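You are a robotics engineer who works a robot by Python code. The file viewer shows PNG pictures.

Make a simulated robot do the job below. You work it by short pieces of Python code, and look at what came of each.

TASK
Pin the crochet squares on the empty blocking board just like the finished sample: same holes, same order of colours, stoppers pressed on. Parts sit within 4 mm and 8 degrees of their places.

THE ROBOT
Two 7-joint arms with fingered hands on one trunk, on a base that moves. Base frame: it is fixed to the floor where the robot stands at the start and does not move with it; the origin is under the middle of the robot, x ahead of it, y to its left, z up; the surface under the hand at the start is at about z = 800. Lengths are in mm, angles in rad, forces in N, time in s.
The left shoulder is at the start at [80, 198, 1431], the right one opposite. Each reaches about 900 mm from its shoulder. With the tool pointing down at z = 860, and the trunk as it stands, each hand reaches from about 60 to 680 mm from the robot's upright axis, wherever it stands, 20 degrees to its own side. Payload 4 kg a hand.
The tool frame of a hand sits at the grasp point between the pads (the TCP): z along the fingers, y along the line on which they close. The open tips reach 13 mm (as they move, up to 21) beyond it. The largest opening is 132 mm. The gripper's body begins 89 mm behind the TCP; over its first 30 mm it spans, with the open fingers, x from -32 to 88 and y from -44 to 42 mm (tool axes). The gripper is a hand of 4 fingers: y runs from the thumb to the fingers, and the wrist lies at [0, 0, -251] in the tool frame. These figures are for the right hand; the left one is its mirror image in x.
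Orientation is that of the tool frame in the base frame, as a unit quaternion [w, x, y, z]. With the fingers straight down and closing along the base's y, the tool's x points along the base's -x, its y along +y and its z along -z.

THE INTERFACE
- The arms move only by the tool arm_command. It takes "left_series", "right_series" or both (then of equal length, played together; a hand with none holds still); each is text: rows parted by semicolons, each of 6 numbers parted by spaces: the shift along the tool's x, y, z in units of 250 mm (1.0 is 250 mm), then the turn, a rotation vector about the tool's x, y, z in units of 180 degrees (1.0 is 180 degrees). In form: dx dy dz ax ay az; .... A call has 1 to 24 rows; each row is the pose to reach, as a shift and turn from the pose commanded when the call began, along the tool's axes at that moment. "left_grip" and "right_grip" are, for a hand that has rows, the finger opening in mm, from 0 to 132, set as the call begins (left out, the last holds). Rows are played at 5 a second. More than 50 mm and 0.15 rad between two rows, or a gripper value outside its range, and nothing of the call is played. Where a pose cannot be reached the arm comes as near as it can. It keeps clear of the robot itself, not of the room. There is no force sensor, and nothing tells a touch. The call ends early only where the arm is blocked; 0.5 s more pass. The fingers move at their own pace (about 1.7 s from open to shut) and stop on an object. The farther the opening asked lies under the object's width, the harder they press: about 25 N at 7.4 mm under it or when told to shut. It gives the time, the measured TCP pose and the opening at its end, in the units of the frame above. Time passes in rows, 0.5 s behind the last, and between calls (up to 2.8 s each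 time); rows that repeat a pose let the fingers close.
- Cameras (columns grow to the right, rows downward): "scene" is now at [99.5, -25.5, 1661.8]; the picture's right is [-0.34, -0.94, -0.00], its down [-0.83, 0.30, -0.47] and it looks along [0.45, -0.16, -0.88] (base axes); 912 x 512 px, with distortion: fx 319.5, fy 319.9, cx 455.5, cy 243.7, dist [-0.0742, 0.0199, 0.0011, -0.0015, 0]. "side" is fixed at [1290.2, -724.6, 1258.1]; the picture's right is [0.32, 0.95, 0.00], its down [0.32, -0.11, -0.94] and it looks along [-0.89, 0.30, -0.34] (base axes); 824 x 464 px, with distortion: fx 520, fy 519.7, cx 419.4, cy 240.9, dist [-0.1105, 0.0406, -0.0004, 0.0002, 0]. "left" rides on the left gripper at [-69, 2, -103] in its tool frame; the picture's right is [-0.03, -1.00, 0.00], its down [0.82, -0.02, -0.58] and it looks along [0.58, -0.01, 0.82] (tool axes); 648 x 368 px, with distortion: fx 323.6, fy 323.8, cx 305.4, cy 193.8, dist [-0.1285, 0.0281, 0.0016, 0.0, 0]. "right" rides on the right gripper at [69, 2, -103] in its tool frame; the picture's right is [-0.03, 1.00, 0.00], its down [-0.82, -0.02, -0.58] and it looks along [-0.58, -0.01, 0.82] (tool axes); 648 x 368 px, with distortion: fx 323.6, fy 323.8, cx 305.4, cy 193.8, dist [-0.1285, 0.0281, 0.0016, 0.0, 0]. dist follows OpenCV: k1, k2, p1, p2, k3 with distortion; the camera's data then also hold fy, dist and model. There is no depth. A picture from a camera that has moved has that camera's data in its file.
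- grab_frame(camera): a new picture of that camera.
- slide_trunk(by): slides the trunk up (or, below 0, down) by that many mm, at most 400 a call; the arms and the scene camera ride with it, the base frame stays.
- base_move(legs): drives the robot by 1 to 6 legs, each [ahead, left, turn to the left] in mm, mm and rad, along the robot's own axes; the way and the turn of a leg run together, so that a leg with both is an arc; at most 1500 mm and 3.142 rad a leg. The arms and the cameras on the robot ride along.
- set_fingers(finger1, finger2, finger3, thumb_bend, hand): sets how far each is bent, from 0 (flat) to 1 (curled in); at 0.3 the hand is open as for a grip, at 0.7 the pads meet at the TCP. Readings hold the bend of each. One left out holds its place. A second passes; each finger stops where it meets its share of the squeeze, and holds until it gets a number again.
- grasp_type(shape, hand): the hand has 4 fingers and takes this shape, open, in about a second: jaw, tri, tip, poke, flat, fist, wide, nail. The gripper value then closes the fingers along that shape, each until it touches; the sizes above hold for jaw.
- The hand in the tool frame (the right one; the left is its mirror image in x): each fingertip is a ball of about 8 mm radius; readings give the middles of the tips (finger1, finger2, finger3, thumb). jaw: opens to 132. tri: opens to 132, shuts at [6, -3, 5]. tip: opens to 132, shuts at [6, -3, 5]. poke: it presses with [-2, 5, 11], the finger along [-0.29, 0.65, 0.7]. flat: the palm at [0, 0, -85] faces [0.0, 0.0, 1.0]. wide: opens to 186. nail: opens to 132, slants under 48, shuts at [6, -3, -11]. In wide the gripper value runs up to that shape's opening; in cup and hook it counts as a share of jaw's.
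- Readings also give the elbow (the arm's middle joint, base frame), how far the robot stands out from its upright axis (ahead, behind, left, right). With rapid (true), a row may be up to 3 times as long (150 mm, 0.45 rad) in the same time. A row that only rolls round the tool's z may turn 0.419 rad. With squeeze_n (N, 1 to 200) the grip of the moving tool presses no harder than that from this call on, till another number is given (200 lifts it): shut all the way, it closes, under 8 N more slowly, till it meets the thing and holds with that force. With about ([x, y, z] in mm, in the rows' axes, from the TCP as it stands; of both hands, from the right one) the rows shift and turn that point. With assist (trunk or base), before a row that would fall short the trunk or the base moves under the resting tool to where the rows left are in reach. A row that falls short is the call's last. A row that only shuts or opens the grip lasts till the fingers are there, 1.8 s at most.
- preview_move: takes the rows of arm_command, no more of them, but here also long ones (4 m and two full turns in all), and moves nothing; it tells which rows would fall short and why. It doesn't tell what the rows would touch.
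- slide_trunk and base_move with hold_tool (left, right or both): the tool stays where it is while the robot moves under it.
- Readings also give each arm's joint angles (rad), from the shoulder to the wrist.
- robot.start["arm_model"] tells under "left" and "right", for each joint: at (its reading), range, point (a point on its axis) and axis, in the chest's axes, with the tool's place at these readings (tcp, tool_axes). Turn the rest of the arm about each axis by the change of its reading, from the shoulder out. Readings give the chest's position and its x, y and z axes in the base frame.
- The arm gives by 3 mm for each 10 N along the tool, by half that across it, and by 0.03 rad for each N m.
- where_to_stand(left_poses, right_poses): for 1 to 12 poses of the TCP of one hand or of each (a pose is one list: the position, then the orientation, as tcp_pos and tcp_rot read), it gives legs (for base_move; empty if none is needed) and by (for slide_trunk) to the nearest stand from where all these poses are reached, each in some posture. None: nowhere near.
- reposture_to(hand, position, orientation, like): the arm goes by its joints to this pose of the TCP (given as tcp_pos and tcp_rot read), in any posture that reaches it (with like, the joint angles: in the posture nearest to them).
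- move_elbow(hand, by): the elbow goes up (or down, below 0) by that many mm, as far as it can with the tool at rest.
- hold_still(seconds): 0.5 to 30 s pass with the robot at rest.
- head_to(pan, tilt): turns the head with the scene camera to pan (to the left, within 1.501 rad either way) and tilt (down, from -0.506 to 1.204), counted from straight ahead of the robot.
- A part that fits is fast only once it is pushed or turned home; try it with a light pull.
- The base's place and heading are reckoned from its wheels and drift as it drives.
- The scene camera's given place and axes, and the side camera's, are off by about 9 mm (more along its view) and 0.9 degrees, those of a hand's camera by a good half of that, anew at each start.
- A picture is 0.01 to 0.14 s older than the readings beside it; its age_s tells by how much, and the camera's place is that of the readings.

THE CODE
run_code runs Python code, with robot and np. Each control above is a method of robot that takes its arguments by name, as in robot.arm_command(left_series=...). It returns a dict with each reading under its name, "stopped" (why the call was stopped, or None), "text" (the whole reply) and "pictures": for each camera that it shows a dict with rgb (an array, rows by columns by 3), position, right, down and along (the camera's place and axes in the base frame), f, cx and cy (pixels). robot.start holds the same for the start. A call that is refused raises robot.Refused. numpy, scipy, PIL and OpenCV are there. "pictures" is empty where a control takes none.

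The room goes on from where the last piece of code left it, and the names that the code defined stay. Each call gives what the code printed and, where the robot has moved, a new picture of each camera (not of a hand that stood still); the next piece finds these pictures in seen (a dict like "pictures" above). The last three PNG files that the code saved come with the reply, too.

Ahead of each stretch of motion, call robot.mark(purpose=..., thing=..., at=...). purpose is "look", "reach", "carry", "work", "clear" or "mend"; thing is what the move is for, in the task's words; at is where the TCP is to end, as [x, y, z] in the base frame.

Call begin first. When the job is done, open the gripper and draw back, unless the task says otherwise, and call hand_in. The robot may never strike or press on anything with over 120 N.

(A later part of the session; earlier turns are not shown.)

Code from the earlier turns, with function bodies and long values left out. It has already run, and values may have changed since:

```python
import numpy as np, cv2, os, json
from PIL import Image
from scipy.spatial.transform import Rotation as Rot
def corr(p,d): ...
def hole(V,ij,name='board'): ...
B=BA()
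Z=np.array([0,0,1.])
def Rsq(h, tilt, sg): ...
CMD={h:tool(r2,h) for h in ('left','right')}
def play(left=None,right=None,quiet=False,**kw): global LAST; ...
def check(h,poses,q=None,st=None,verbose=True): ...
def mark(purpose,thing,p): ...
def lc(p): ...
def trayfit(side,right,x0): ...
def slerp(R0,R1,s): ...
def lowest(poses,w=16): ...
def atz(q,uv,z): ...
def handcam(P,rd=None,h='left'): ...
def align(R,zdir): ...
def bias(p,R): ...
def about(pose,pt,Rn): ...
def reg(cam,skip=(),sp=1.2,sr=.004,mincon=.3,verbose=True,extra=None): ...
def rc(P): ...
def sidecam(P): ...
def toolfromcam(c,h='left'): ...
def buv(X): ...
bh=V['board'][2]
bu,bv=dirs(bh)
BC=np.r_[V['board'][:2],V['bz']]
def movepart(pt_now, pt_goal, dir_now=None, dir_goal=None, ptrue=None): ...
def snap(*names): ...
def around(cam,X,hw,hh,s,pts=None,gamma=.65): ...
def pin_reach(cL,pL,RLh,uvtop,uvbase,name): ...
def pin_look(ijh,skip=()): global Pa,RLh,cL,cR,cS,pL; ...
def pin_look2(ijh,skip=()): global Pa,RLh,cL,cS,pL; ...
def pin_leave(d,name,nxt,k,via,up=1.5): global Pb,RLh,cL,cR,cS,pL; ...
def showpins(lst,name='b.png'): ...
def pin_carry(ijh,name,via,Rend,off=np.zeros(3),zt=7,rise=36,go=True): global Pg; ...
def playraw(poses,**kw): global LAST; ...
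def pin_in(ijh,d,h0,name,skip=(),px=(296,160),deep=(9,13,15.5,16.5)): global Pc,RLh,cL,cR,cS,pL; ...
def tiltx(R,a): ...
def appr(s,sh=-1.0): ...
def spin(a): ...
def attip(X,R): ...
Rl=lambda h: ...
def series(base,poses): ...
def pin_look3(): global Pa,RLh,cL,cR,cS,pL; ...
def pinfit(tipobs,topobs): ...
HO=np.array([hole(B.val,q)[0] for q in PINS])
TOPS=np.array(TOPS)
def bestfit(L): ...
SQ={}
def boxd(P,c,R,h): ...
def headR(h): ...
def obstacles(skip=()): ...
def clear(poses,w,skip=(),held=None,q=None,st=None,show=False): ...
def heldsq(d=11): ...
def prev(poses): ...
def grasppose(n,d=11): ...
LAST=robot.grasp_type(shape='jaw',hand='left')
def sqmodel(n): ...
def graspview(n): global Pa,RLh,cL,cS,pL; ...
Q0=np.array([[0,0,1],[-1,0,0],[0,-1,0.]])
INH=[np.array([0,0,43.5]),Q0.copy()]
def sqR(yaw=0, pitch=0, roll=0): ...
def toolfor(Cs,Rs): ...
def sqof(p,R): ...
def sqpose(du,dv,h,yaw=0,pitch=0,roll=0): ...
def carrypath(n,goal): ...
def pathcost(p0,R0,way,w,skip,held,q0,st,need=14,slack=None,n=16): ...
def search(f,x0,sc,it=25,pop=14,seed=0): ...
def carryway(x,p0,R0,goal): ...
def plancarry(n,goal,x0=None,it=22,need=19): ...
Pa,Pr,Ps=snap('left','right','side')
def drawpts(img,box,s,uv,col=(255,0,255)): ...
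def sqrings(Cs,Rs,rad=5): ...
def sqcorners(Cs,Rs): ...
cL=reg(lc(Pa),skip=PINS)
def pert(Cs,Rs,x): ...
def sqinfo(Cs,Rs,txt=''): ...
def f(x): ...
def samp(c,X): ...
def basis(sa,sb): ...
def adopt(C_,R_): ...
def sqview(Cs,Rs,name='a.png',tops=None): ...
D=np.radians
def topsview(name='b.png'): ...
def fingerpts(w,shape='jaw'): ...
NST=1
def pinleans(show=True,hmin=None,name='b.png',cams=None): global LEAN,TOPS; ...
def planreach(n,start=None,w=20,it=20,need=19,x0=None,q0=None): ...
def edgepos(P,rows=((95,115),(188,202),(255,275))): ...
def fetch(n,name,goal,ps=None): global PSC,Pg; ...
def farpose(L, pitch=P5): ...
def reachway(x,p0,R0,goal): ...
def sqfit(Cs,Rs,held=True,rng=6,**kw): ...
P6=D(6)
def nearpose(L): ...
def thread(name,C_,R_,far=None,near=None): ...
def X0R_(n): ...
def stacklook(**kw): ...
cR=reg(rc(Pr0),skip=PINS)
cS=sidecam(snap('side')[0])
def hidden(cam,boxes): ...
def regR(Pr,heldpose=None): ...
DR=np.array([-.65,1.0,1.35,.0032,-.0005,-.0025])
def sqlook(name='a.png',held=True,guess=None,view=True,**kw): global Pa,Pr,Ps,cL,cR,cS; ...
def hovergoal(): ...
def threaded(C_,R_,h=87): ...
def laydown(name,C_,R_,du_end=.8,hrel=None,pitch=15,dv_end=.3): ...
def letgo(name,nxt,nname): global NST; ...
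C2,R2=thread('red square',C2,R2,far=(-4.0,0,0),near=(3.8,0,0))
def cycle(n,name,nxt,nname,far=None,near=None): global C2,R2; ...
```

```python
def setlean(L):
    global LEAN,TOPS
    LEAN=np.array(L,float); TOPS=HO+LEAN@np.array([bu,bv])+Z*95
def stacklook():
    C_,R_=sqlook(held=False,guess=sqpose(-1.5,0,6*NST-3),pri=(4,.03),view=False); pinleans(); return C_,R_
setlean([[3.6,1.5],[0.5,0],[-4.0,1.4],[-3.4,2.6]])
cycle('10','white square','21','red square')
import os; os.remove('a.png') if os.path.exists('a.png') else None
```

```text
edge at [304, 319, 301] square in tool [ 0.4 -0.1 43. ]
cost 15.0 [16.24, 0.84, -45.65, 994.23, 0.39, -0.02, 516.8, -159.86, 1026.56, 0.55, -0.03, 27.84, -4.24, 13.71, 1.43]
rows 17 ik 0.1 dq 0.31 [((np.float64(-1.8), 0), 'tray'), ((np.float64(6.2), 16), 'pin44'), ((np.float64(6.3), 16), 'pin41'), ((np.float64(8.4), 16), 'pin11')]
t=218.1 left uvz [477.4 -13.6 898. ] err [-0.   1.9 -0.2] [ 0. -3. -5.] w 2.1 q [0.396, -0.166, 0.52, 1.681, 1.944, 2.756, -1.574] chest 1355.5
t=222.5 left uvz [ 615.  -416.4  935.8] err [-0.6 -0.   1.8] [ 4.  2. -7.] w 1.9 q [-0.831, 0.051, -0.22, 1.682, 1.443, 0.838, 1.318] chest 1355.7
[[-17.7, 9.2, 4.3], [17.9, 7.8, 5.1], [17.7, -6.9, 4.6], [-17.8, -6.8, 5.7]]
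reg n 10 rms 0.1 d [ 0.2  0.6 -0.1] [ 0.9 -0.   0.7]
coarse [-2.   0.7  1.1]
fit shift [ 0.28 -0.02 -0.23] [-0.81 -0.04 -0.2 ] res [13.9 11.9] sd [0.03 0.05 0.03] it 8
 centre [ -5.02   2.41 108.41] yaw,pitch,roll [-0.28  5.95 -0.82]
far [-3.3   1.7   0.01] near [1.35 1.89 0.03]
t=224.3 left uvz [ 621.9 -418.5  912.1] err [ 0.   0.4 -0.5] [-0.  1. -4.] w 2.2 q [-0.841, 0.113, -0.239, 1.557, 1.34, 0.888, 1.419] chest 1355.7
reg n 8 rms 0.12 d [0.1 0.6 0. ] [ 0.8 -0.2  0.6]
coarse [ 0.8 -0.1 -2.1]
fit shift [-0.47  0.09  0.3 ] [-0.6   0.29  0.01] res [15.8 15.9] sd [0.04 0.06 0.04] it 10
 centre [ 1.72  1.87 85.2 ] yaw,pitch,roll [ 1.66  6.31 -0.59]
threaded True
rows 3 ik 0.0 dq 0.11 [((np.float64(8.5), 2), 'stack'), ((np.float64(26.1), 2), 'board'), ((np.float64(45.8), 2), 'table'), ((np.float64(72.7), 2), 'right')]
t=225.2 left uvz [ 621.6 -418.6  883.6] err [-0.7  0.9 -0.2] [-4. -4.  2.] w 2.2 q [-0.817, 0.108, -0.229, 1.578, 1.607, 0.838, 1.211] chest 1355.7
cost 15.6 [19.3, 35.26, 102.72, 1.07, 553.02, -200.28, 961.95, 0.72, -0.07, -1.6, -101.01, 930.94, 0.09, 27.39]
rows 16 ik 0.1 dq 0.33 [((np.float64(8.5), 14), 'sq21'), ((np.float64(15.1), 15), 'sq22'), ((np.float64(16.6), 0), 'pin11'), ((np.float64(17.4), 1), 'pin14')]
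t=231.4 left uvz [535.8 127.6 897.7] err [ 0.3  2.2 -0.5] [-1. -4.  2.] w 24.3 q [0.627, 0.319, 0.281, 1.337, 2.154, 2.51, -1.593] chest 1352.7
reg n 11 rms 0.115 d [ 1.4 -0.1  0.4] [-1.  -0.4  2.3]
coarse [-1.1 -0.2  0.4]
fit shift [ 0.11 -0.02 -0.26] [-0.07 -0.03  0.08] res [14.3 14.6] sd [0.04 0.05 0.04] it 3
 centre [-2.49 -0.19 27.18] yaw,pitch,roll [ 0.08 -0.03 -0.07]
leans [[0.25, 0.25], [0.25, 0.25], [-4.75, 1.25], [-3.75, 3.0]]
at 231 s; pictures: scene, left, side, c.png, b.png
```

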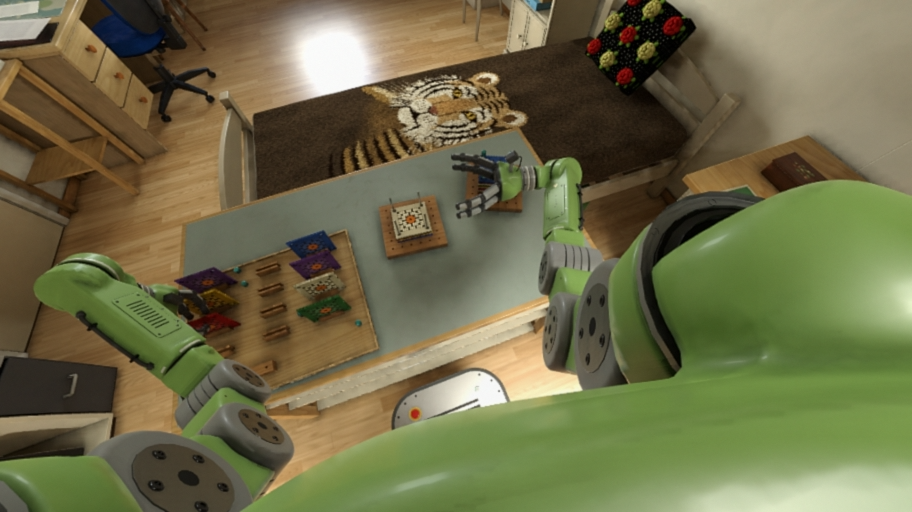

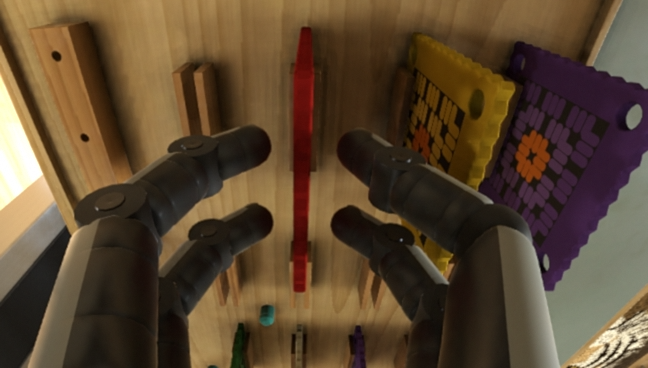

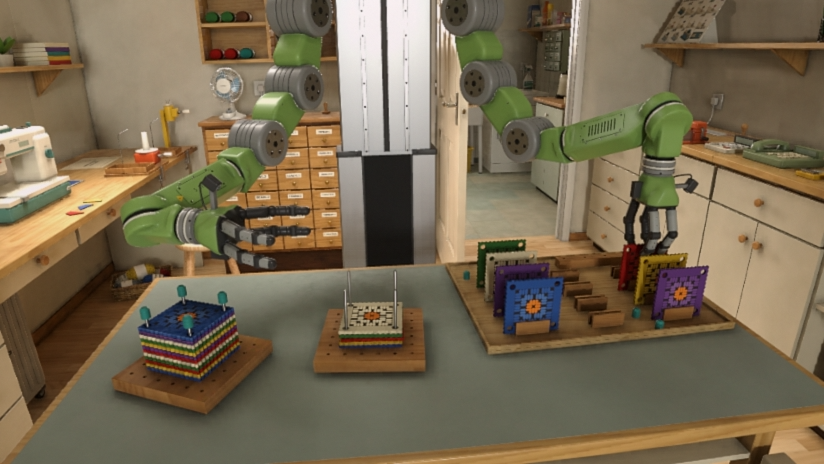

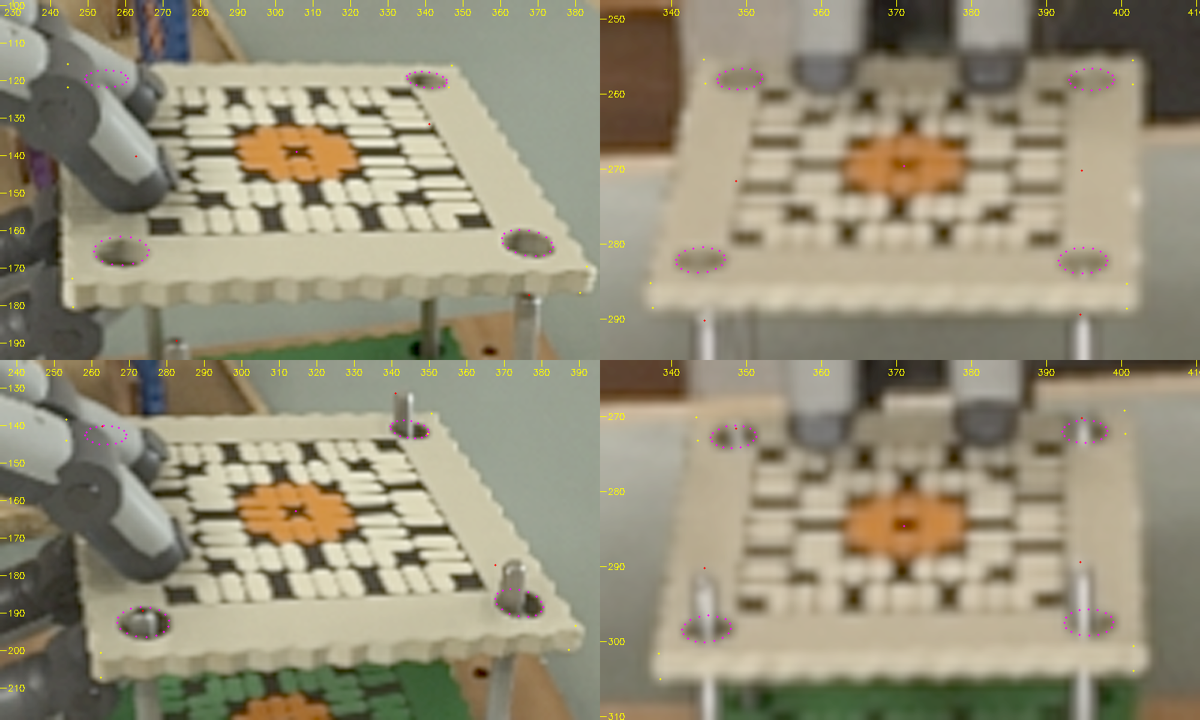

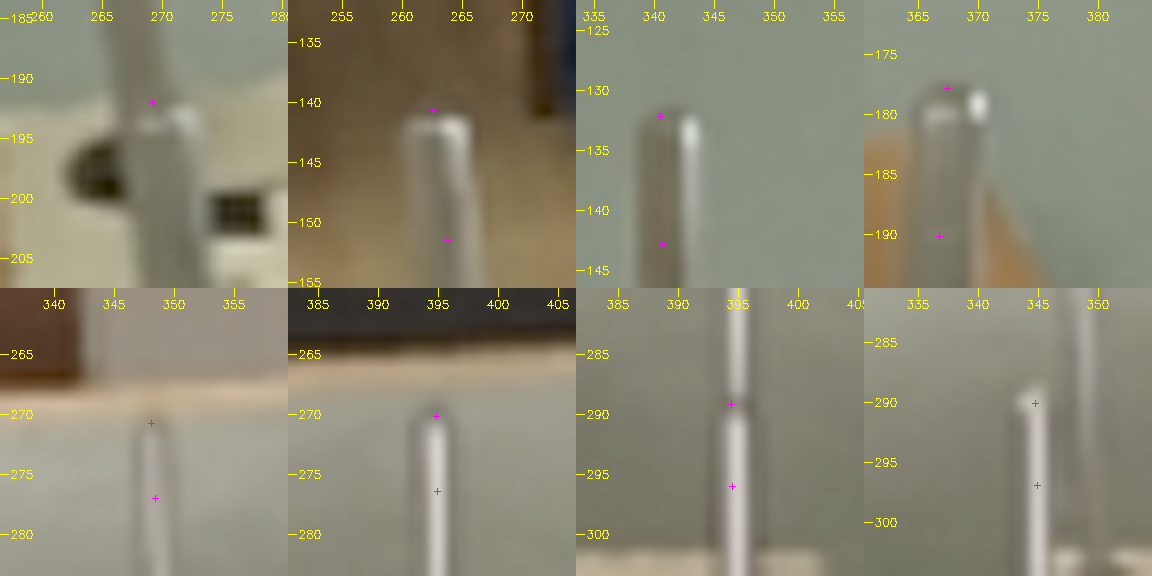

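```python
setlean([[0.4,0.2],[0.4,0.1],[-4.1,1.7],[-3.5,2.4]])
try: cycle('21','red square','23','purple square')
finally:
    if os.path.exists('a.png'): os.remove('a.png')
```

```text
edge at [302, 301, 299] square in tool [ 0.7  0.5 42.5]
cost 15.9 [20.05, -4.69, -126.98, 962.51, 0.37, -0.09, 536.93, -96.79, 1012.74, 0.58, 0.04, 26.27, -1.92, 16.53, 1.45]
rows 18 ik 0.1 dq 0.29 [((np.float64(-1.8), 0), 'tray'), ((np.float64(6.2), 17), 'pin44'), ((np.float64(6.3), 17), 'pin41'), ((np.float64(8.4), 17), 'pin11')]
t=232.7 left uvz [535.4 127.2 897.7] err [-0.2  1.8 -0.5] [-1. -4.  2.] w 1.2 q [0.627, 0.318, 0.283, 1.337, 2.152, 2.512, -1.595] chest 1352.6
t=237.4 left uvz [ 615.8 -414.8  934.4] err [0.3 1.5 0.4] [ 3.  1. -4.] w 1.2 q [-0.831, 0.03, -0.175, 1.649, 1.433, 0.838, 1.332] chest 1355.8
[[-17.6, 7.1, 5.0], [18.1, 8.3, 4.9], [18.0, -8.0, 5.0], [-17.7, -7.7, 4.7]]
reg n 10 rms 0.135 d [ 1.  -0.1 -0.8] [-0.7 -1.2  0.7]
coarse [0.  0.9 0.9]
fit shift [-0.28 -0.1  -0.5 ] [0.84 0.1  0.09] res [8.3 7.5] sd [0.05 0.07 0.05] it 7
 centre [ -3.66   2.53 107.91] yaw,pitch,roll [0.18 6.1  0.85]
far [-3.4   1.75  0.01] near [-0.24  0.45  0.  ]
t=239.1 left uvz [ 619.5 -417.6  913. ] err [ 0.8  1.  -0.1] [ 1. -1. -2.] w 1.2 q [-0.827, 0.07, -0.197, 1.557, 1.344, 0.831, 1.471] chest 1355.8
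reg n 8 rms 0.1275 d [ 0.9 -0.2 -0.5] [-0.4 -1.6  0.7]
coarse [ 0.4 -0.6  0.3]
fit shift [-0.14 -0.66 -0.36] [-0.02  0.23  0.19] res [ 7.1 10.8] sd [0.05 0.09 0.06] it 11
 centre [-0.   -0.82 86.92] yaw,pitch,roll [ 0.19  6.23 -0.02]
threaded True
rows 3 ik 0.0 dq 0.12 [((np.float64(8.1), 2), 'stack'), ((np.float64(31.4), 2), 'board'), ((np.float64(50.9), 2), 'table'), ((np.float64(75.8), 2), 'right')]
t=240.2 left uvz [ 621.8 -417.6  888.6] err [ 0.8 -0.1 -0.2] [ 1. -3. -6.] w 1.2 q [-0.806, 0.065, -0.175, 1.585, 1.637, 0.806, 1.223] chest 1355.8
cost 15.7 [-4.9, 19.25, 87.53, 1.11, 593.55, -202.25, 956.74, 0.78, -0.03, -8.35, -78.77, 938.59, 0.15, 22.22]
rows 16 ik 0.1 dq 0.35 [((np.float64(8.4), 14), 'sq23'), ((np.float64(14.5), 1), 'pin14'), ((np.float64(15.6), 15), 'sq22'), ((np.float64(19.3), 0), 'pin11')]
t=246.3 left uvz [660.2 130.5 897.4] err [-0.   1.6 -0.8] [ 5. -4.  0.] w 24.4 q [0.504, 0.822, 0.033, 0.813, 2.456, 2.044, -1.166] chest 1354.5
reg n 11 rms 0.13 d [0.7 0.  0.2] [-0.5 -0.7  1.3]
coarse [-1.1 -0.2  0.4]
fit shift [-0.33 -0.09 -0.52] [ 0.18  0.   -0.05] res [6.7 7.8] sd [0.04 0.06 0.06] it 5
 centre [-2.93 -0.27 32.93] yaw,pitch,roll [-0.05  0.    0.18]
leans [[-0.5, -0.25], [0.0, -0.25], [-4.75, 1.25], [-3.5, 3.25]]
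at 246 s; pictures: scene, left, side, c.png, b.png
```

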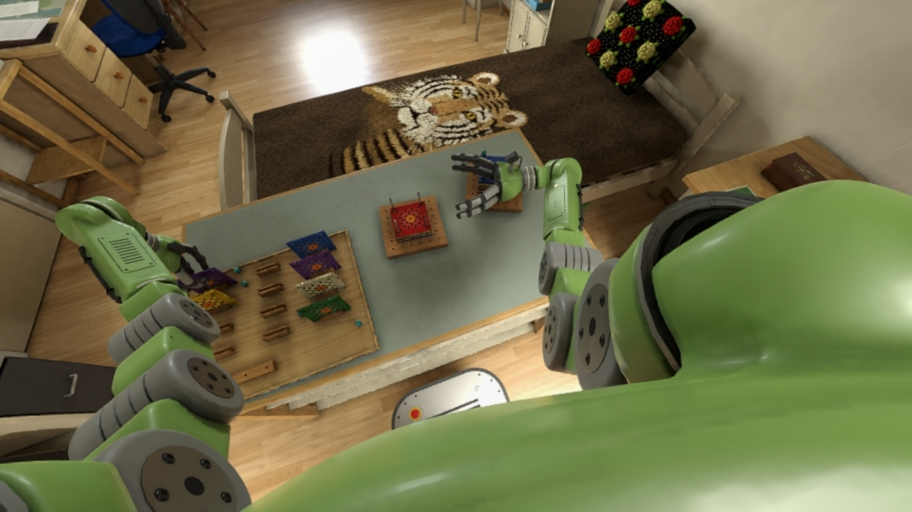

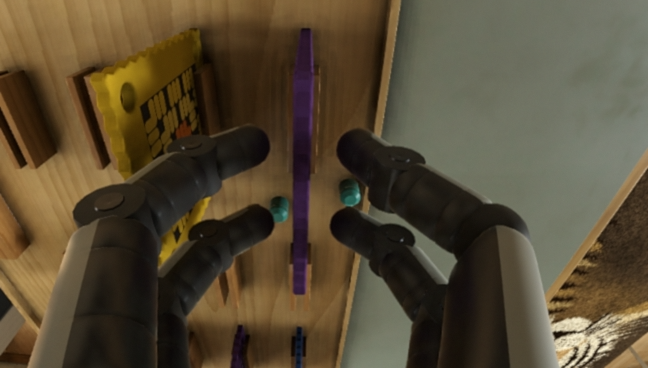

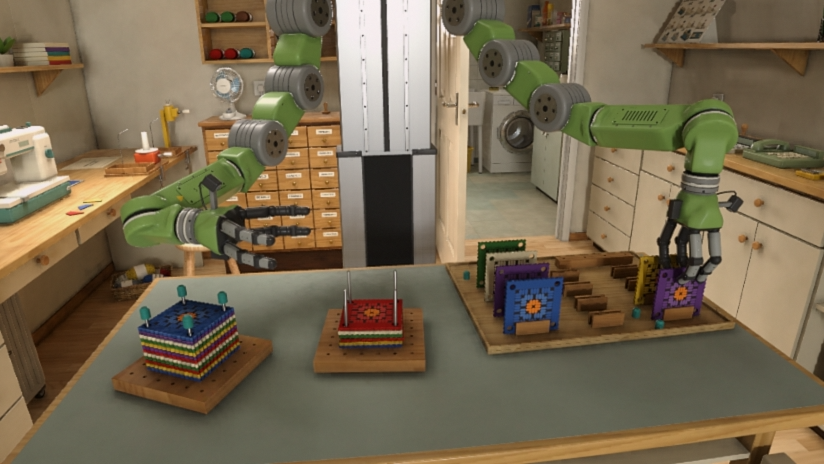

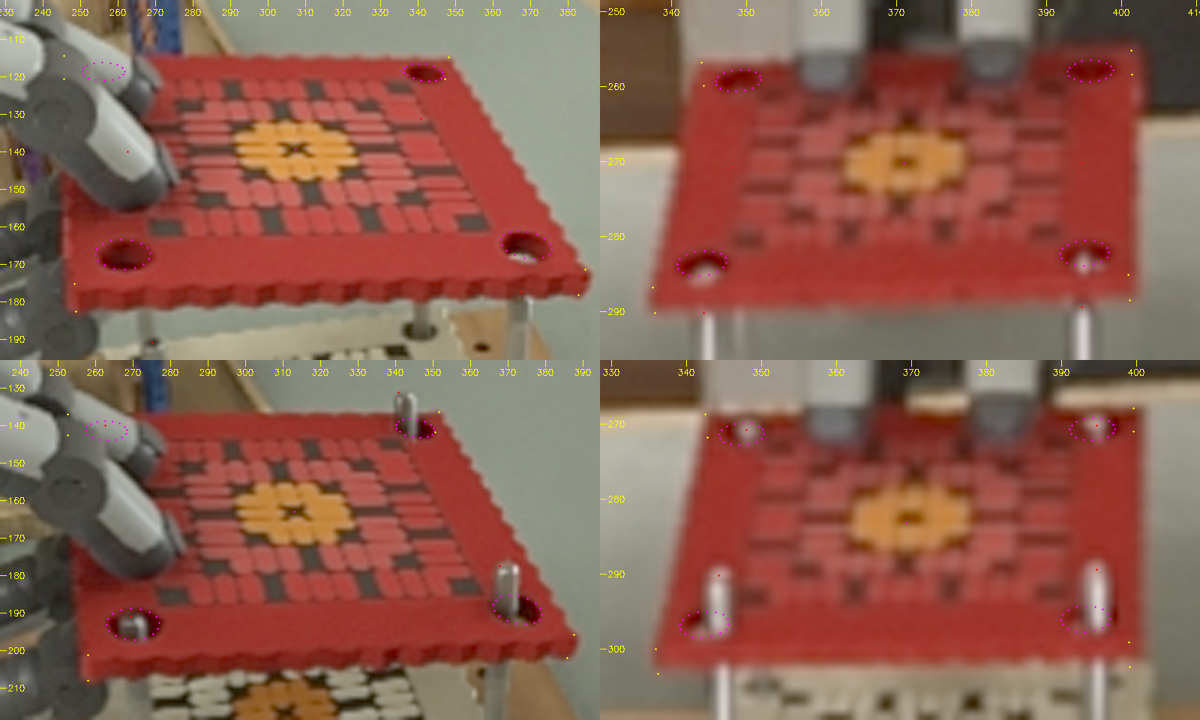

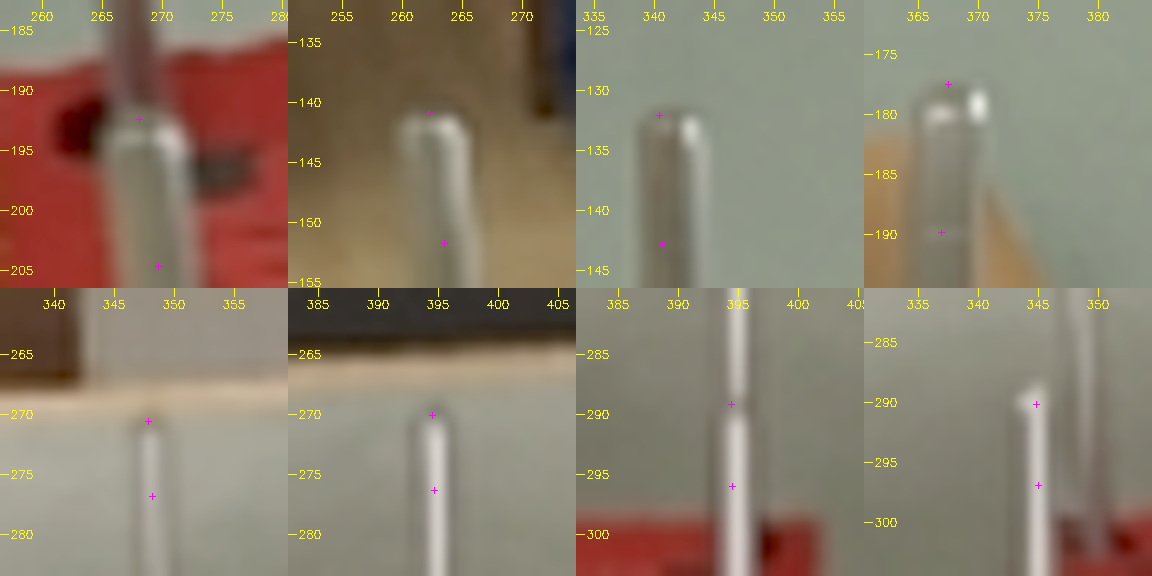

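```python
Pst=snap('left')[0]; cST=handcam(Pst,LAST)[0]
setlean([[-0.3,-0.1],[0.3,-0.1],[-4.1,1.7],[-3.4,2.5]])
try: cycle('23','purple square','22','yellow square')
finally:
    if os.path.exists('a.png'): os.remove('a.png')
```

```text
edge at [301, 299, 298] square in tool [ 0.3  0.2 42.2]
cost 16.0 [19.41, -29.25, -82.18, 971.66, 0.16, -0.08, 582.68, -118.53, 1001.34, 0.64, 0.1, 16.44, 4.93, 1.17, 1.4]
rows 18 ik 0.1 dq 0.3 [((np.float64(-1.8), 0), 'tray'), ((np.float64(6.2), 17), 'pin44'), ((np.float64(6.3), 17), 'pin41'), ((np.float64(8.4), 17), 'pin11')]
t=247.8 left uvz [660.2 130.3 897.2] err [-0.1  1.4 -1. ] [ 2. -1.  0.] w 3.0 q [0.504, 0.824, 0.033, 0.812, 2.457, 2.044, -1.166] chest 1354.5
t=252.5 left uvz [ 615.1 -415.   934.2] err [-0.4  1.3  0.2] [-1.  5. -3.] w 2.6 q [-0.829, 0.012, -0.138, 1.641, 1.449, 0.836, 1.319] chest 1354.1
[[-18.1, 9.2, 5.1], [18.0, 8.3, 3.6], [17.7, -8.0, 4.7], [-18.6, -6.6, 3.7]]
reg n 10 rms 0.11 d [ 0.3 -0.4 -0.1] [-1.  -0.5  0.8]
coarse [-1.2 -1.1 -0.5]
fit shift [ 0.28  0.22 -0.08] [-0.74  0.19 -0.79] res [5.8 5.9] sd [0.03 0.06 0.04] it 6
 centre [ -4.23   0.89 106.92] yaw,pitch,roll [-0.86  6.18 -0.74]
far [-3.35  1.75  0.01] near [-0.58  0.02 -0.01]
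t=254.3 left uvz [ 618.5 -416.6  912.8] err [-0.5  1.3 -1.1] [-0. -4. -2.] w 2.7 q [-0.833, 0.052, -0.164, 1.546, 1.34, 0.848, 1.431] chest 1354.1
reg n 9 rms 0.1175 d [ 0.3 -0.5 -0. ] [-1.  -0.4  0.8]
coarse [-0.9  0.9 -0.4]
fit shift [-0.02  0.16  0.25] [ 0.19 -0.34  0.17] res [6.4 7.6] sd [0.04 0.06 0.04] it 8
 centre [-1.49  1.09 86.83] yaw,pitch,roll [-0.25  5.66  0.19]
threaded True
rows 3 ik 0.0 dq 0.16 [((np.float64(8.9), 2), 'stack'), ((np.float64(38.6), 2), 'board'), ((np.float64(58.5), 2), 'table'), ((np.float64(70.3), 2), 'right')]
t=255.4 left uvz [ 623.3 -417.1  894.7] err [ 0.4  2.1 -1.2] [-1. -1.  0.] w 2.4 q [-0.813, 0.049, -0.124, 1.585, 1.67, 0.855, 1.131] chest 1354.1
cost 15.4 [19.33, 14.04, 109.08, 1.01, 584.76, -206.91, 962.85, 0.72, -0.02, -9.5, -120.05, 934.69, 0.09, 16.87]
rows 16 ik 0.1 dq 0.33 [((np.float64(8.3), 14), 'sq22'), ((np.float64(17.4), 0), 'pin11'), ((np.float64(18.3), 1), 'pin14'), ((np.float64(22.0), 5), 'sq01')]
t=261.7 left uvz [597.7 127.9 899.8] err [0.  0.6 1.6] [-1. -7.  2.] w 25.3 q [0.56, 0.541, 0.152, 1.147, 2.292, 2.318, -1.381] chest 1355.7
reg n 11 rms 0.1225 d [0.6 0.1 0.3] [-0.8 -0.2  1.2]
coarse [-1.1 -0.2  0.4]
fit shift [-0.12  0.07 -0.58] [0.11 0.19 0.43] res [5.8 7.1] sd [0.04 0.05 0.05] it 6
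 centre [-2.72 -0.11 38.86] yaw,pitch,roll [0.43 0.19 0.11]
leans [[0.5, -0.25], [-0.5, 0.25], [-4.75, 1.25], [-3.75, 3.0]]
at 262 s; pictures: scene, left, side, c.png, b.png
```

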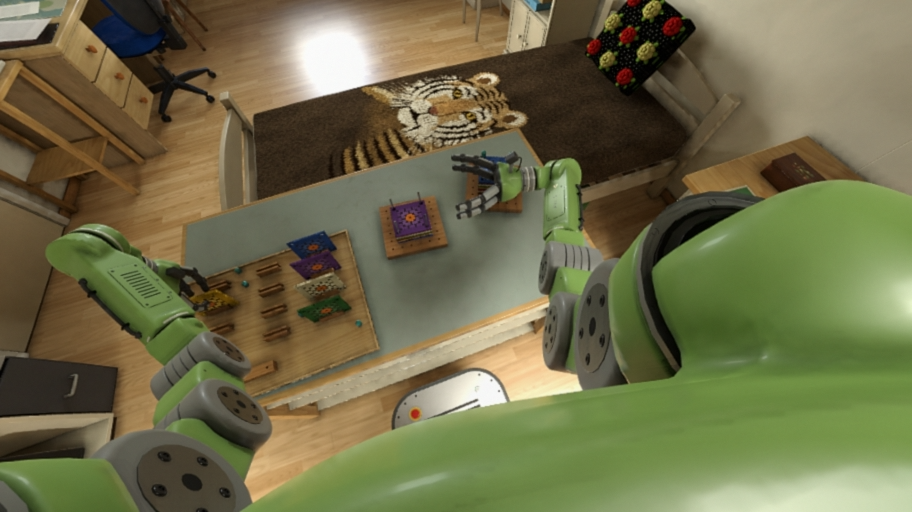

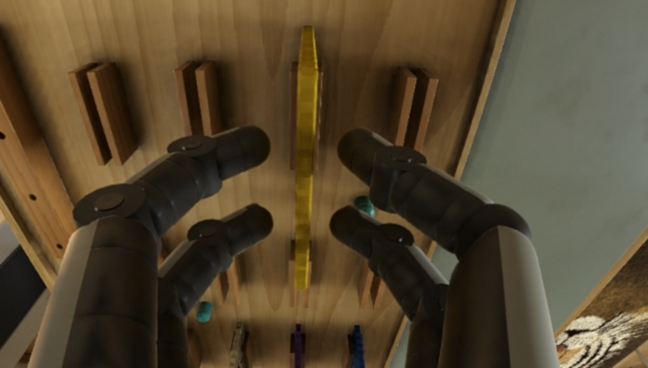

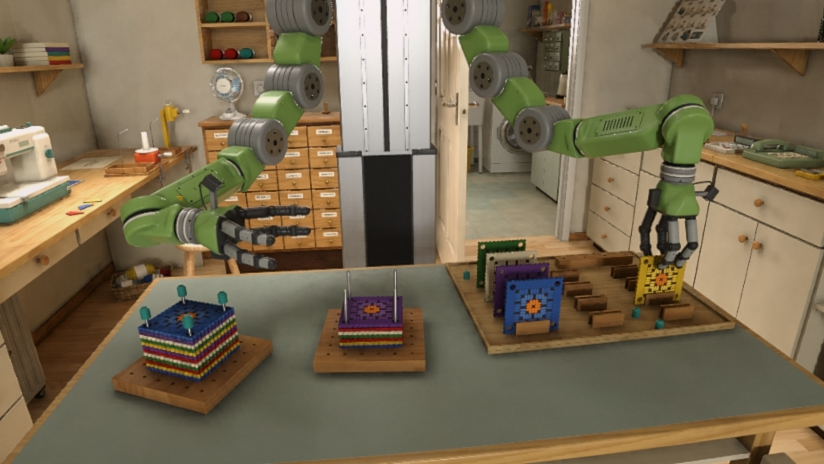

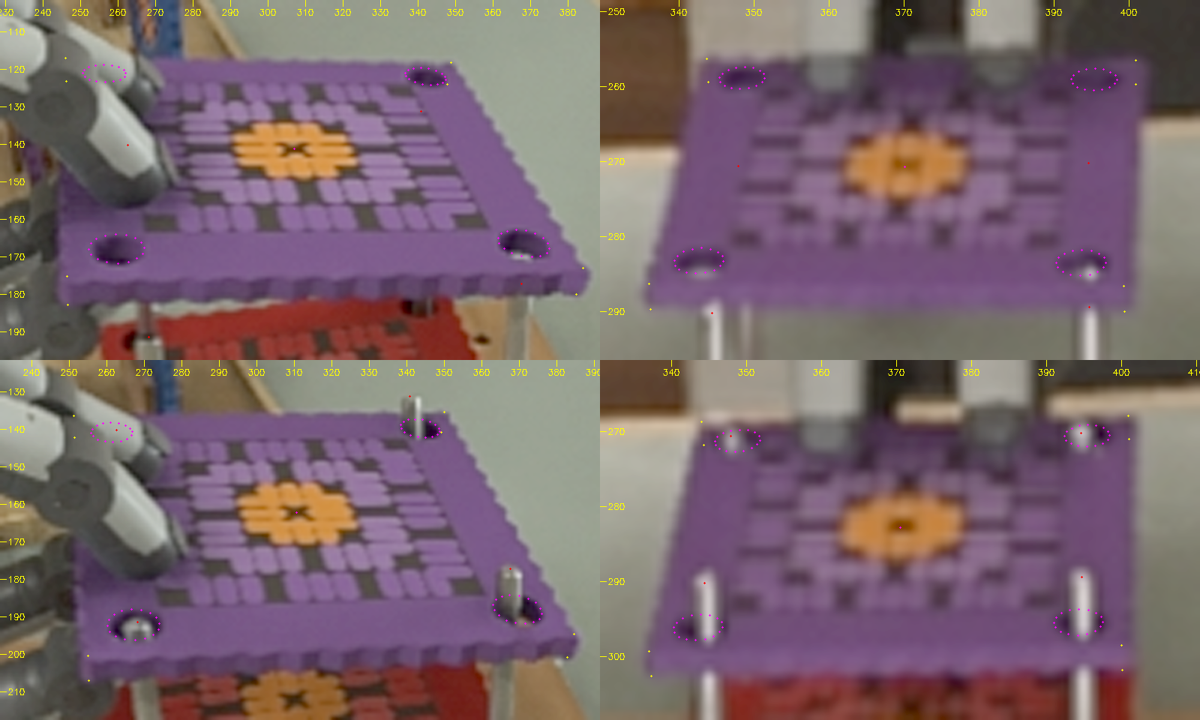

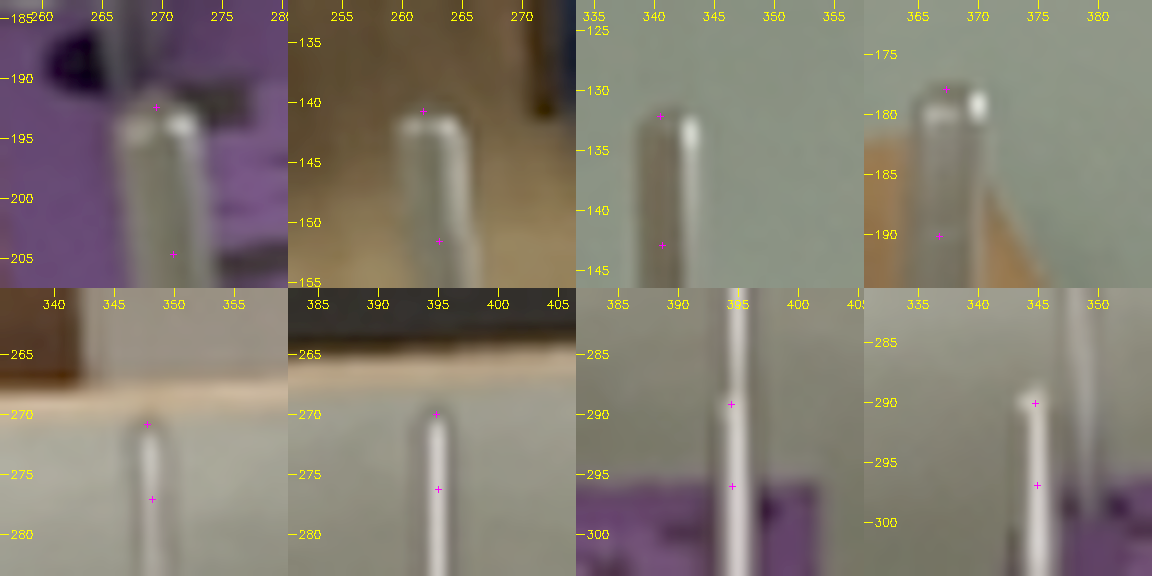

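```python
Pst2=snap('left')[0]; cST2=handcam(Pst2,LAST)[0]
setlean([[0.3,-0.1],[-0.1,0.1],[-4.1,1.7],[-3.5,2.4]])
try: cycle('22','yellow square','00','green square')
finally:
    if os.path.exists('a.png'): os.remove('a.png')
```

```text
edge at [304, 301, 300] square in tool [-1.   0.3 44.6]
cost 15.7 [24.0, 1.33, -115.16, 973.11, 0.22, -0.1, 590.78, -187.72, 998.94, 0.87, 0.09, 31.07, 3.2, 11.95, 1.44]
rows 18 ik 0.1 dq 0.28 [((np.float64(-1.8), 0), 'tray'), ((np.float64(6.2), 17), 'pin44'), ((np.float64(6.3), 17), 'pin41'), ((np.float64(8.4), 17), 'pin11')]
t=263.4 left uvz [597.5 127.9 899.3] err [-0.2  0.5  1.1] [-1. -2.  3.] w 3.6 q [0.56, 0.543, 0.152, 1.147, 2.292, 2.318, -1.381] chest 1355.7
t=268.2 left uvz [ 614.5 -417.5  934.6] err [-1.  -1.2  0.6] [3. 2. 2.] w 3.3 q [-0.836, 0.031, -0.171, 1.658, 1.447, 0.852, 1.307] chest 1352.0
[[-18.3, 6.6, 4.9], [18.3, 7.6, 5.1], [19.0, -7.5, 4.5], [-18.6, -7.9, 4.0]]
reg n 10 rms 0.125 d [ 0.9 -0.2  0.4] [-1.  -0.9  1.4]
coarse [-0.  -0.9  0.2]
fit shift [ 0.15  0.2  -0.2 ] [ 1.68 -0.34  0.02] res [13.3 10.7] sd [0.04 0.05 0.04] it 11
 centre [ -3.27   1.09 107.51] yaw,pitch,roll [0.19 5.66 1.69]
far [-3.4   1.75  0.01] near [-0.53  0.52  0.01]
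t=270.1 left uvz [ 618.6 -416.4  913. ] err [ 0.4  0.7 -0.8] [-2. -2.  2.] w 3.7 q [-0.827, 0.061, -0.19, 1.581, 1.377, 0.84, 1.442] chest 1352.0
reg n 9 rms 0.115 d [ 0.9 -0.3  0.6] [-0.7 -0.9  1.5]
coarse [1.2 1.  0.5]
fit shift [-0.27  0.23 -0.46] [-0.23 -0.18 -0.02] res [13.2 11.4] sd [0.04 0.05 0.04] it 5
 centre [ 0.35  1.79 87.03] yaw,pitch,roll [ 0.25  5.82 -0.23]
threaded True
rows 3 ik 0.0 dq 0.16 [((np.float64(9.5), 2), 'stack'), ((np.float64(45.1), 2), 'board'), ((np.float64(64.5), 2), 'table'), ((np.float64(73.1), 2), 'right')]
t=271.2 left uvz [ 620.6 -418.   901.7] err [ 0.5  0.7 -0.2] [-4.  0. -1.] w 3.7 q [-0.808, 0.044, -0.15, 1.649, 1.723, 0.848, 1.114] chest 1352.0
cost 11.9 [12.94, 31.74, 71.37, 1.0, 485.48, -279.94, 951.01, 0.63, 0.04, -15.07, -73.69, 930.12, 0.4, 22.12]
rows 13 ik 0.1 dq 0.32 [((np.float64(8.3), 11), 'sq00'), ((np.float64(15.0), 12), 'sq01'), ((np.float64(22.5), 0), 'pin11'), ((np.float64(23.9), 0), 'pin14')]
t=276.3 left uvz [ 479.  -155.6  897.6] err [-1.2  0.2 -0.6] [ 0. -0.  2.] w 25.3 q [-0.007, -0.271, 0.571, 1.733, 1.943, 2.758, -1.155] chest 1357.4
reg n 10 rms 0.11 d [ 0.9 -0.2  0.5] [-1.1 -1.1  1.3]
coarse [-2.  -0.1  0.2]
fit shift [ 0.05  0.06 -0.42] [-0.05  0.    0.13] res [12.2 12.5] sd [0.04 0.05 0.04] it 4
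 centre [-3.43 -0.03 44.79] yaw,pitch,roll [ 0.13  0.   -0.05]
leans [[-0.75, -0.25], [-1.25, 0.25], [-4.5, 1.25], [-4.25, 2.5]]
at 276 s; pictures: scene, left, side, c.png, b.png
```

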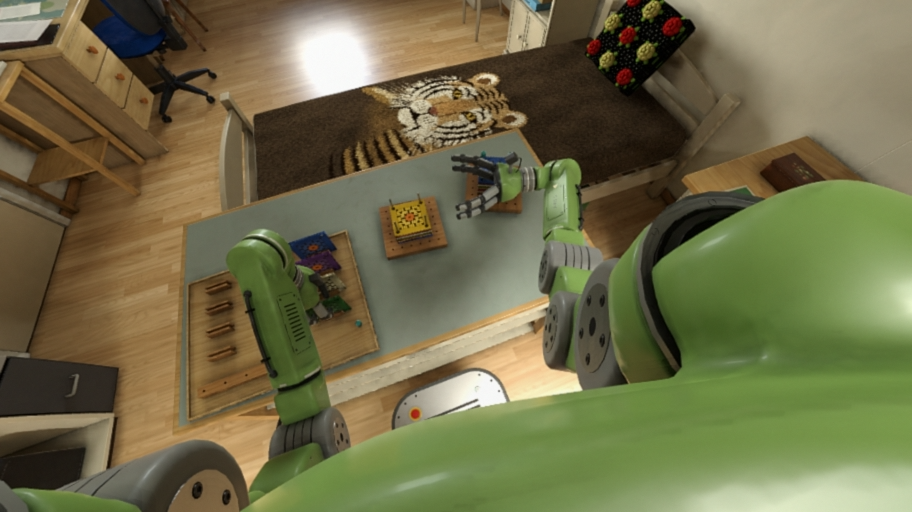

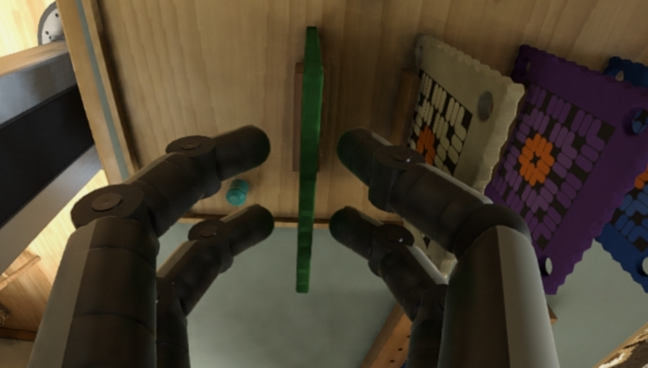

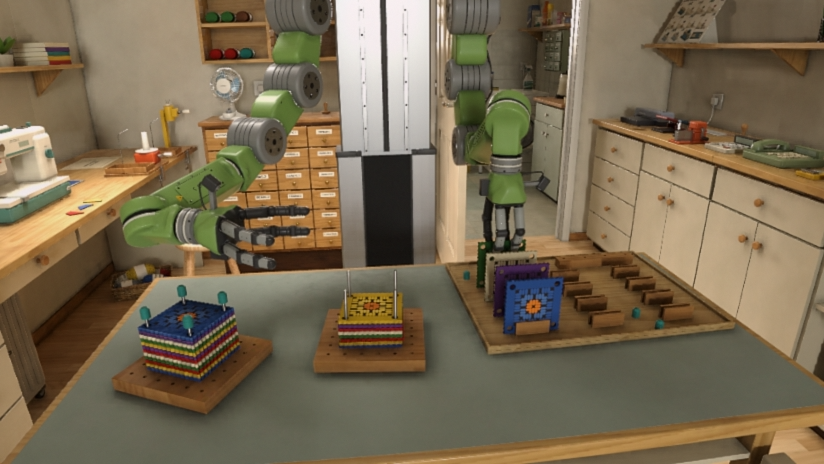

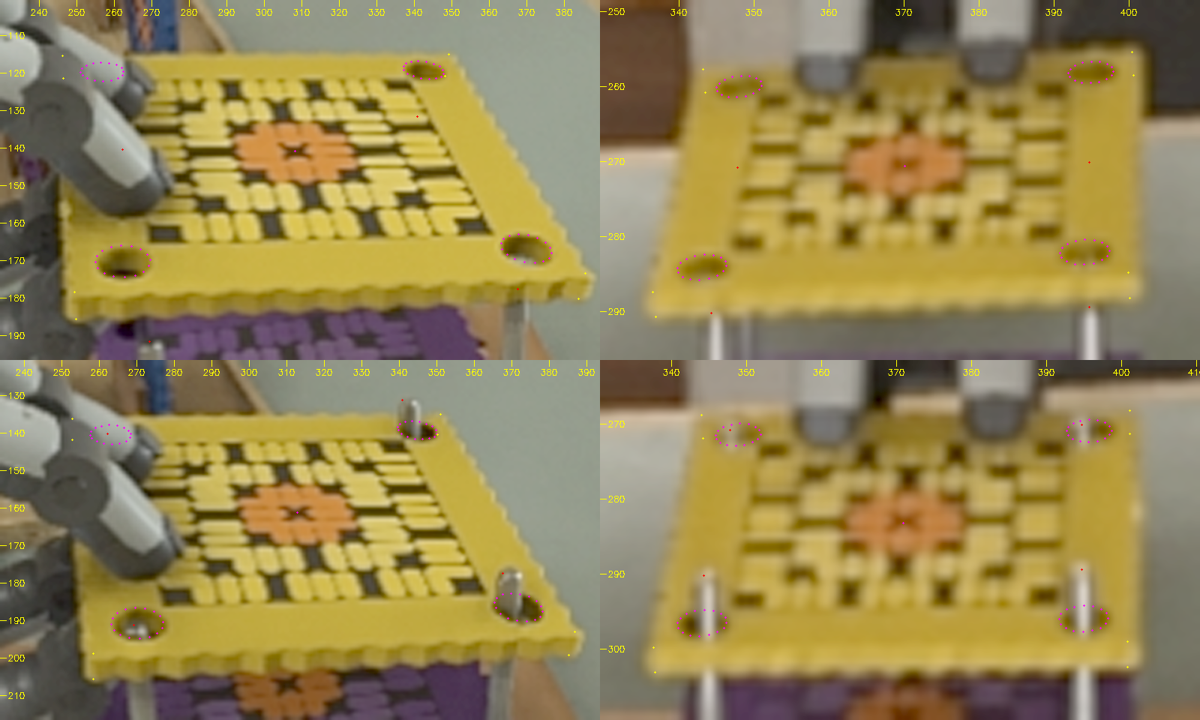

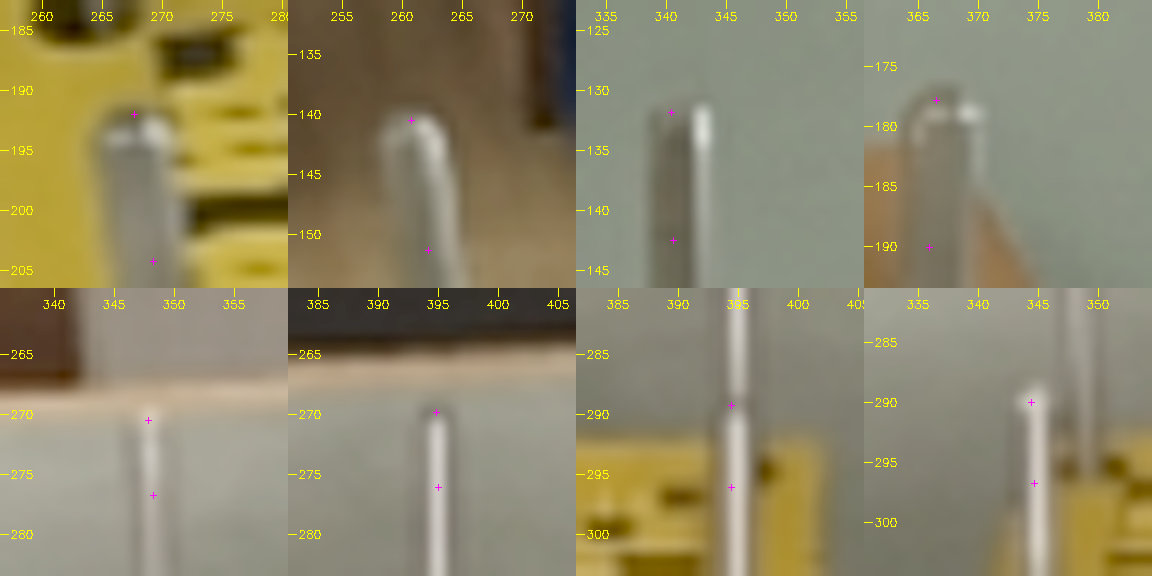

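```python
def letgo(name,nxt,nname,w=14,d=11,rise=0):
    global NST,GD
    p,R=CMD['left']; rows=[(p+Z*rise,R)]+[(p-bu*b+Z*(z+rise),R) for b,z in ((6,0),(20,1),(38,9))]
    NST+=1; q0=check('left',rows,verbose=False)[-1][2]; GD=d
    ps=planreach(nxt,start=rows[-1],w=24,x0=X0R_(nxt),it=18,q0=q0); o=clear(rows[3:]+ps,24)
    if not prev(rows+ps) or max(x[0] for x in o)>1: NST-=1; raise RuntimeError('no path')
    mark('clear',name,rows[-1][0]); play(left=rows,left_grip=w,quiet=True)
    mark('reach',nname,ps[-1][0]); play(left=ps,left_grip=24)
GD=11
def grasppose(n,d=None):
    X,h,ln=SQ[n]; return X+Z*(48.5-(GD if d is None else d)+5),Rsq(h,0,-1)
def cycle(n,name,nxt,nname,far=None,near=None,du_end=3.6,dh=25,d=11):
    global C2,R2
    if not fetch(n,name,hovergoal()): return
    C2,R2=sqlook(); e=C2-sqof(*CMD['left'])[0]
    if np.abs(e).max()>4: print('off',e); return
    a=np.array(Image.open('a.png'))
    C2,R2=thread(name,C2,R2,far=far,near=near); Image.fromarray(np.vstack([a,np.array(Image.open('a.png'))])).resize((1200,720)).save('c.png')
    if threaded(C2,R2):
        laydown(name,C2,R2,du_end=du_end,hrel=6*NST+dh,dv_end=0)
        sqlook(); Image.fromarray(Pa['rgb']).save('d.png')
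        if nxt: letgo(name,nxt,nname,d=d); stacklook()
setlean([[-0.7,-0.1],[-0.9,0.1],[-4.0,1.7],[-3.8,2.3]])
cycle('00','green square','01','white square'); os.remove('d.png') if os.path.exists('d.png') else None
```

```text
edge at [311, 306, 303] square in tool [-1.2 -1.3 42.4]
cost 12.9 [18.63, -7.22, -60.68, 969.04, 0.45, -0.02, 470.86, -283.77, 1008.9, 0.68, -0.02, 36.22, 0.64, 29.9, 1.31]
rows 15 ik 0.1 dq 0.27 [((np.float64(-1.8), 0), 'tray'), ((np.float64(6.3), 14), 'pin41'), ((np.float64(6.3), 14), 'pin44'), ((np.float64(8.6), 14), 'pin11')]
t=277.8 left uvz [ 478.7 -155.7  897.7] err [-1.5  0.  -0.5] [ 0. -0.  2.] w 3.6 q [-0.009, -0.271, 0.569, 1.737, 1.943, 2.758, -1.154] chest 1357.4
t=281.2 left uvz [ 615.4 -416.4  934. ] err [-0.  -0.3 -0. ] [ 3. -2.  2.] w 3.9 q [-0.838, 0.045, -0.194, 1.653, 1.426, 0.852, 1.333] chest 1356.8
[[-18.3, 8.0, 3.6], [18.5, 8.3, 4.3], [17.6, -7.4, 3.3], [-19.0, -7.1, 3.7]]
reg n 10 rms 0.11 d [ 0.9 -0.2  0.4] [-0.8 -1.   1.2]
coarse [-1.4 -1.3  1.2]
fit shift [ 0.16 -0.03 -0.08] [-0.12 -0.32 -0.15] res [6.3 6.4] sd [0.04 0.06 0.04] it 4
 centre [ -4.72   0.56 108.63] yaw,pitch,roll [-0.16  5.68 -0.12]
far [-3.5  1.9  0. ] near [-1.37  0.53  0.  ]
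t=282.9 left uvz [ 617.8 -415.9  912.4] err [-1.   0.8 -0.2] [ 2. -5. -4.] w 3.9 q [-0.829, 0.077, -0.215, 1.566, 1.344, 0.841, 1.449] chest 1356.8
reg n 9 rms 0.1375 d [ 0.9 -0.3  0.4] [-0.9 -0.9  1.3]
coarse [-0.9  1.7 -0.7]
fit shift [ 0.41 -0.12 -0.3 ] [-0.01 -0.31 -0.18] res [6.  7.3] sd [0.04 0.06 0.04] it 10
 centre [-1.85  2.14 86.05] yaw,pitch,roll [-0.03  5.69 -0.01]
threaded True
rows 2 ik 0.1 dq 0.25 [((np.float64(6.9), 1), 'stack'), ((np.float64(48.5), 0), 'board'), ((np.float64(68.7), 0), 'table'), ((np.float64(69.4), 1), 'right')]
t=283.7 left uvz [ 626.3 -417.4  905.2] err [ 0.8  2.1 -0.6] [ 1. -6. -2.] w 3.9 q [-0.805, 0.073, -0.171, 1.635, 1.712, 0.853, 1.087] chest 1356.8
reg n 7 rms 0.125 d [ 0.8 -0.3  0.6] [-0.8 -1.6  1.1]
coarse [ 1.1  0.2 -0.4]
fit shift [-0.07 -0.2  -0.13] [0.09 0.12 0.05] res [ 7.7 10.4] sd [0.04 0.07 0.06] it 6
 centre [ 4.66 -0.01 72.43] yaw,pitch,roll [ 0.07 15.12  0.1 ]
cost 11.3 [23.99, 41.28, 74.76, 1.0, 520.61, -256.66, 942.69, 0.69, 0.03, -4.35, -59.82, 940.0, 0.55, 28.96]
rows 13 ik 0.1 dq 0.32 [((np.float64(8.5), 11), 'sq01'), ((np.float64(15.7), 12), 'sq02'), ((np.float64(20.0), 0), 'pin11'), ((np.float64(21.8), 0), 'stack')]
t=288.9 left uvz [ 541.9 -152.1  897.9] err [-0.3  2.  -0.3] [ 2. -1. -2.] w 25.8 q [-0.002, 0.016, 0.38, 1.637, 1.948, 2.751, -1.166] chest 1356.7
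reg n 10 rms 0.1125 d [ 0.9 -0.2  0.3] [-0.9 -1.1  1.3]
coarse [-0.  0. -0.]
fit shift [ 0.16  0.11 -0.32] [0.09 0.13 0.19] res [6.4 5.8] sd [0.03 0.05 0.04] it 5
 centre [-1.34  0.11 50.68] yaw,pitch,roll [0.19 0.13 0.09]
leans [[0.75, -0.5], [-0.75, 0.25], [-1.25, 1.5], [-0.5, 3.0]]
at 289 s; pictures: scene, left, side, c.png, a.png, b.png
```

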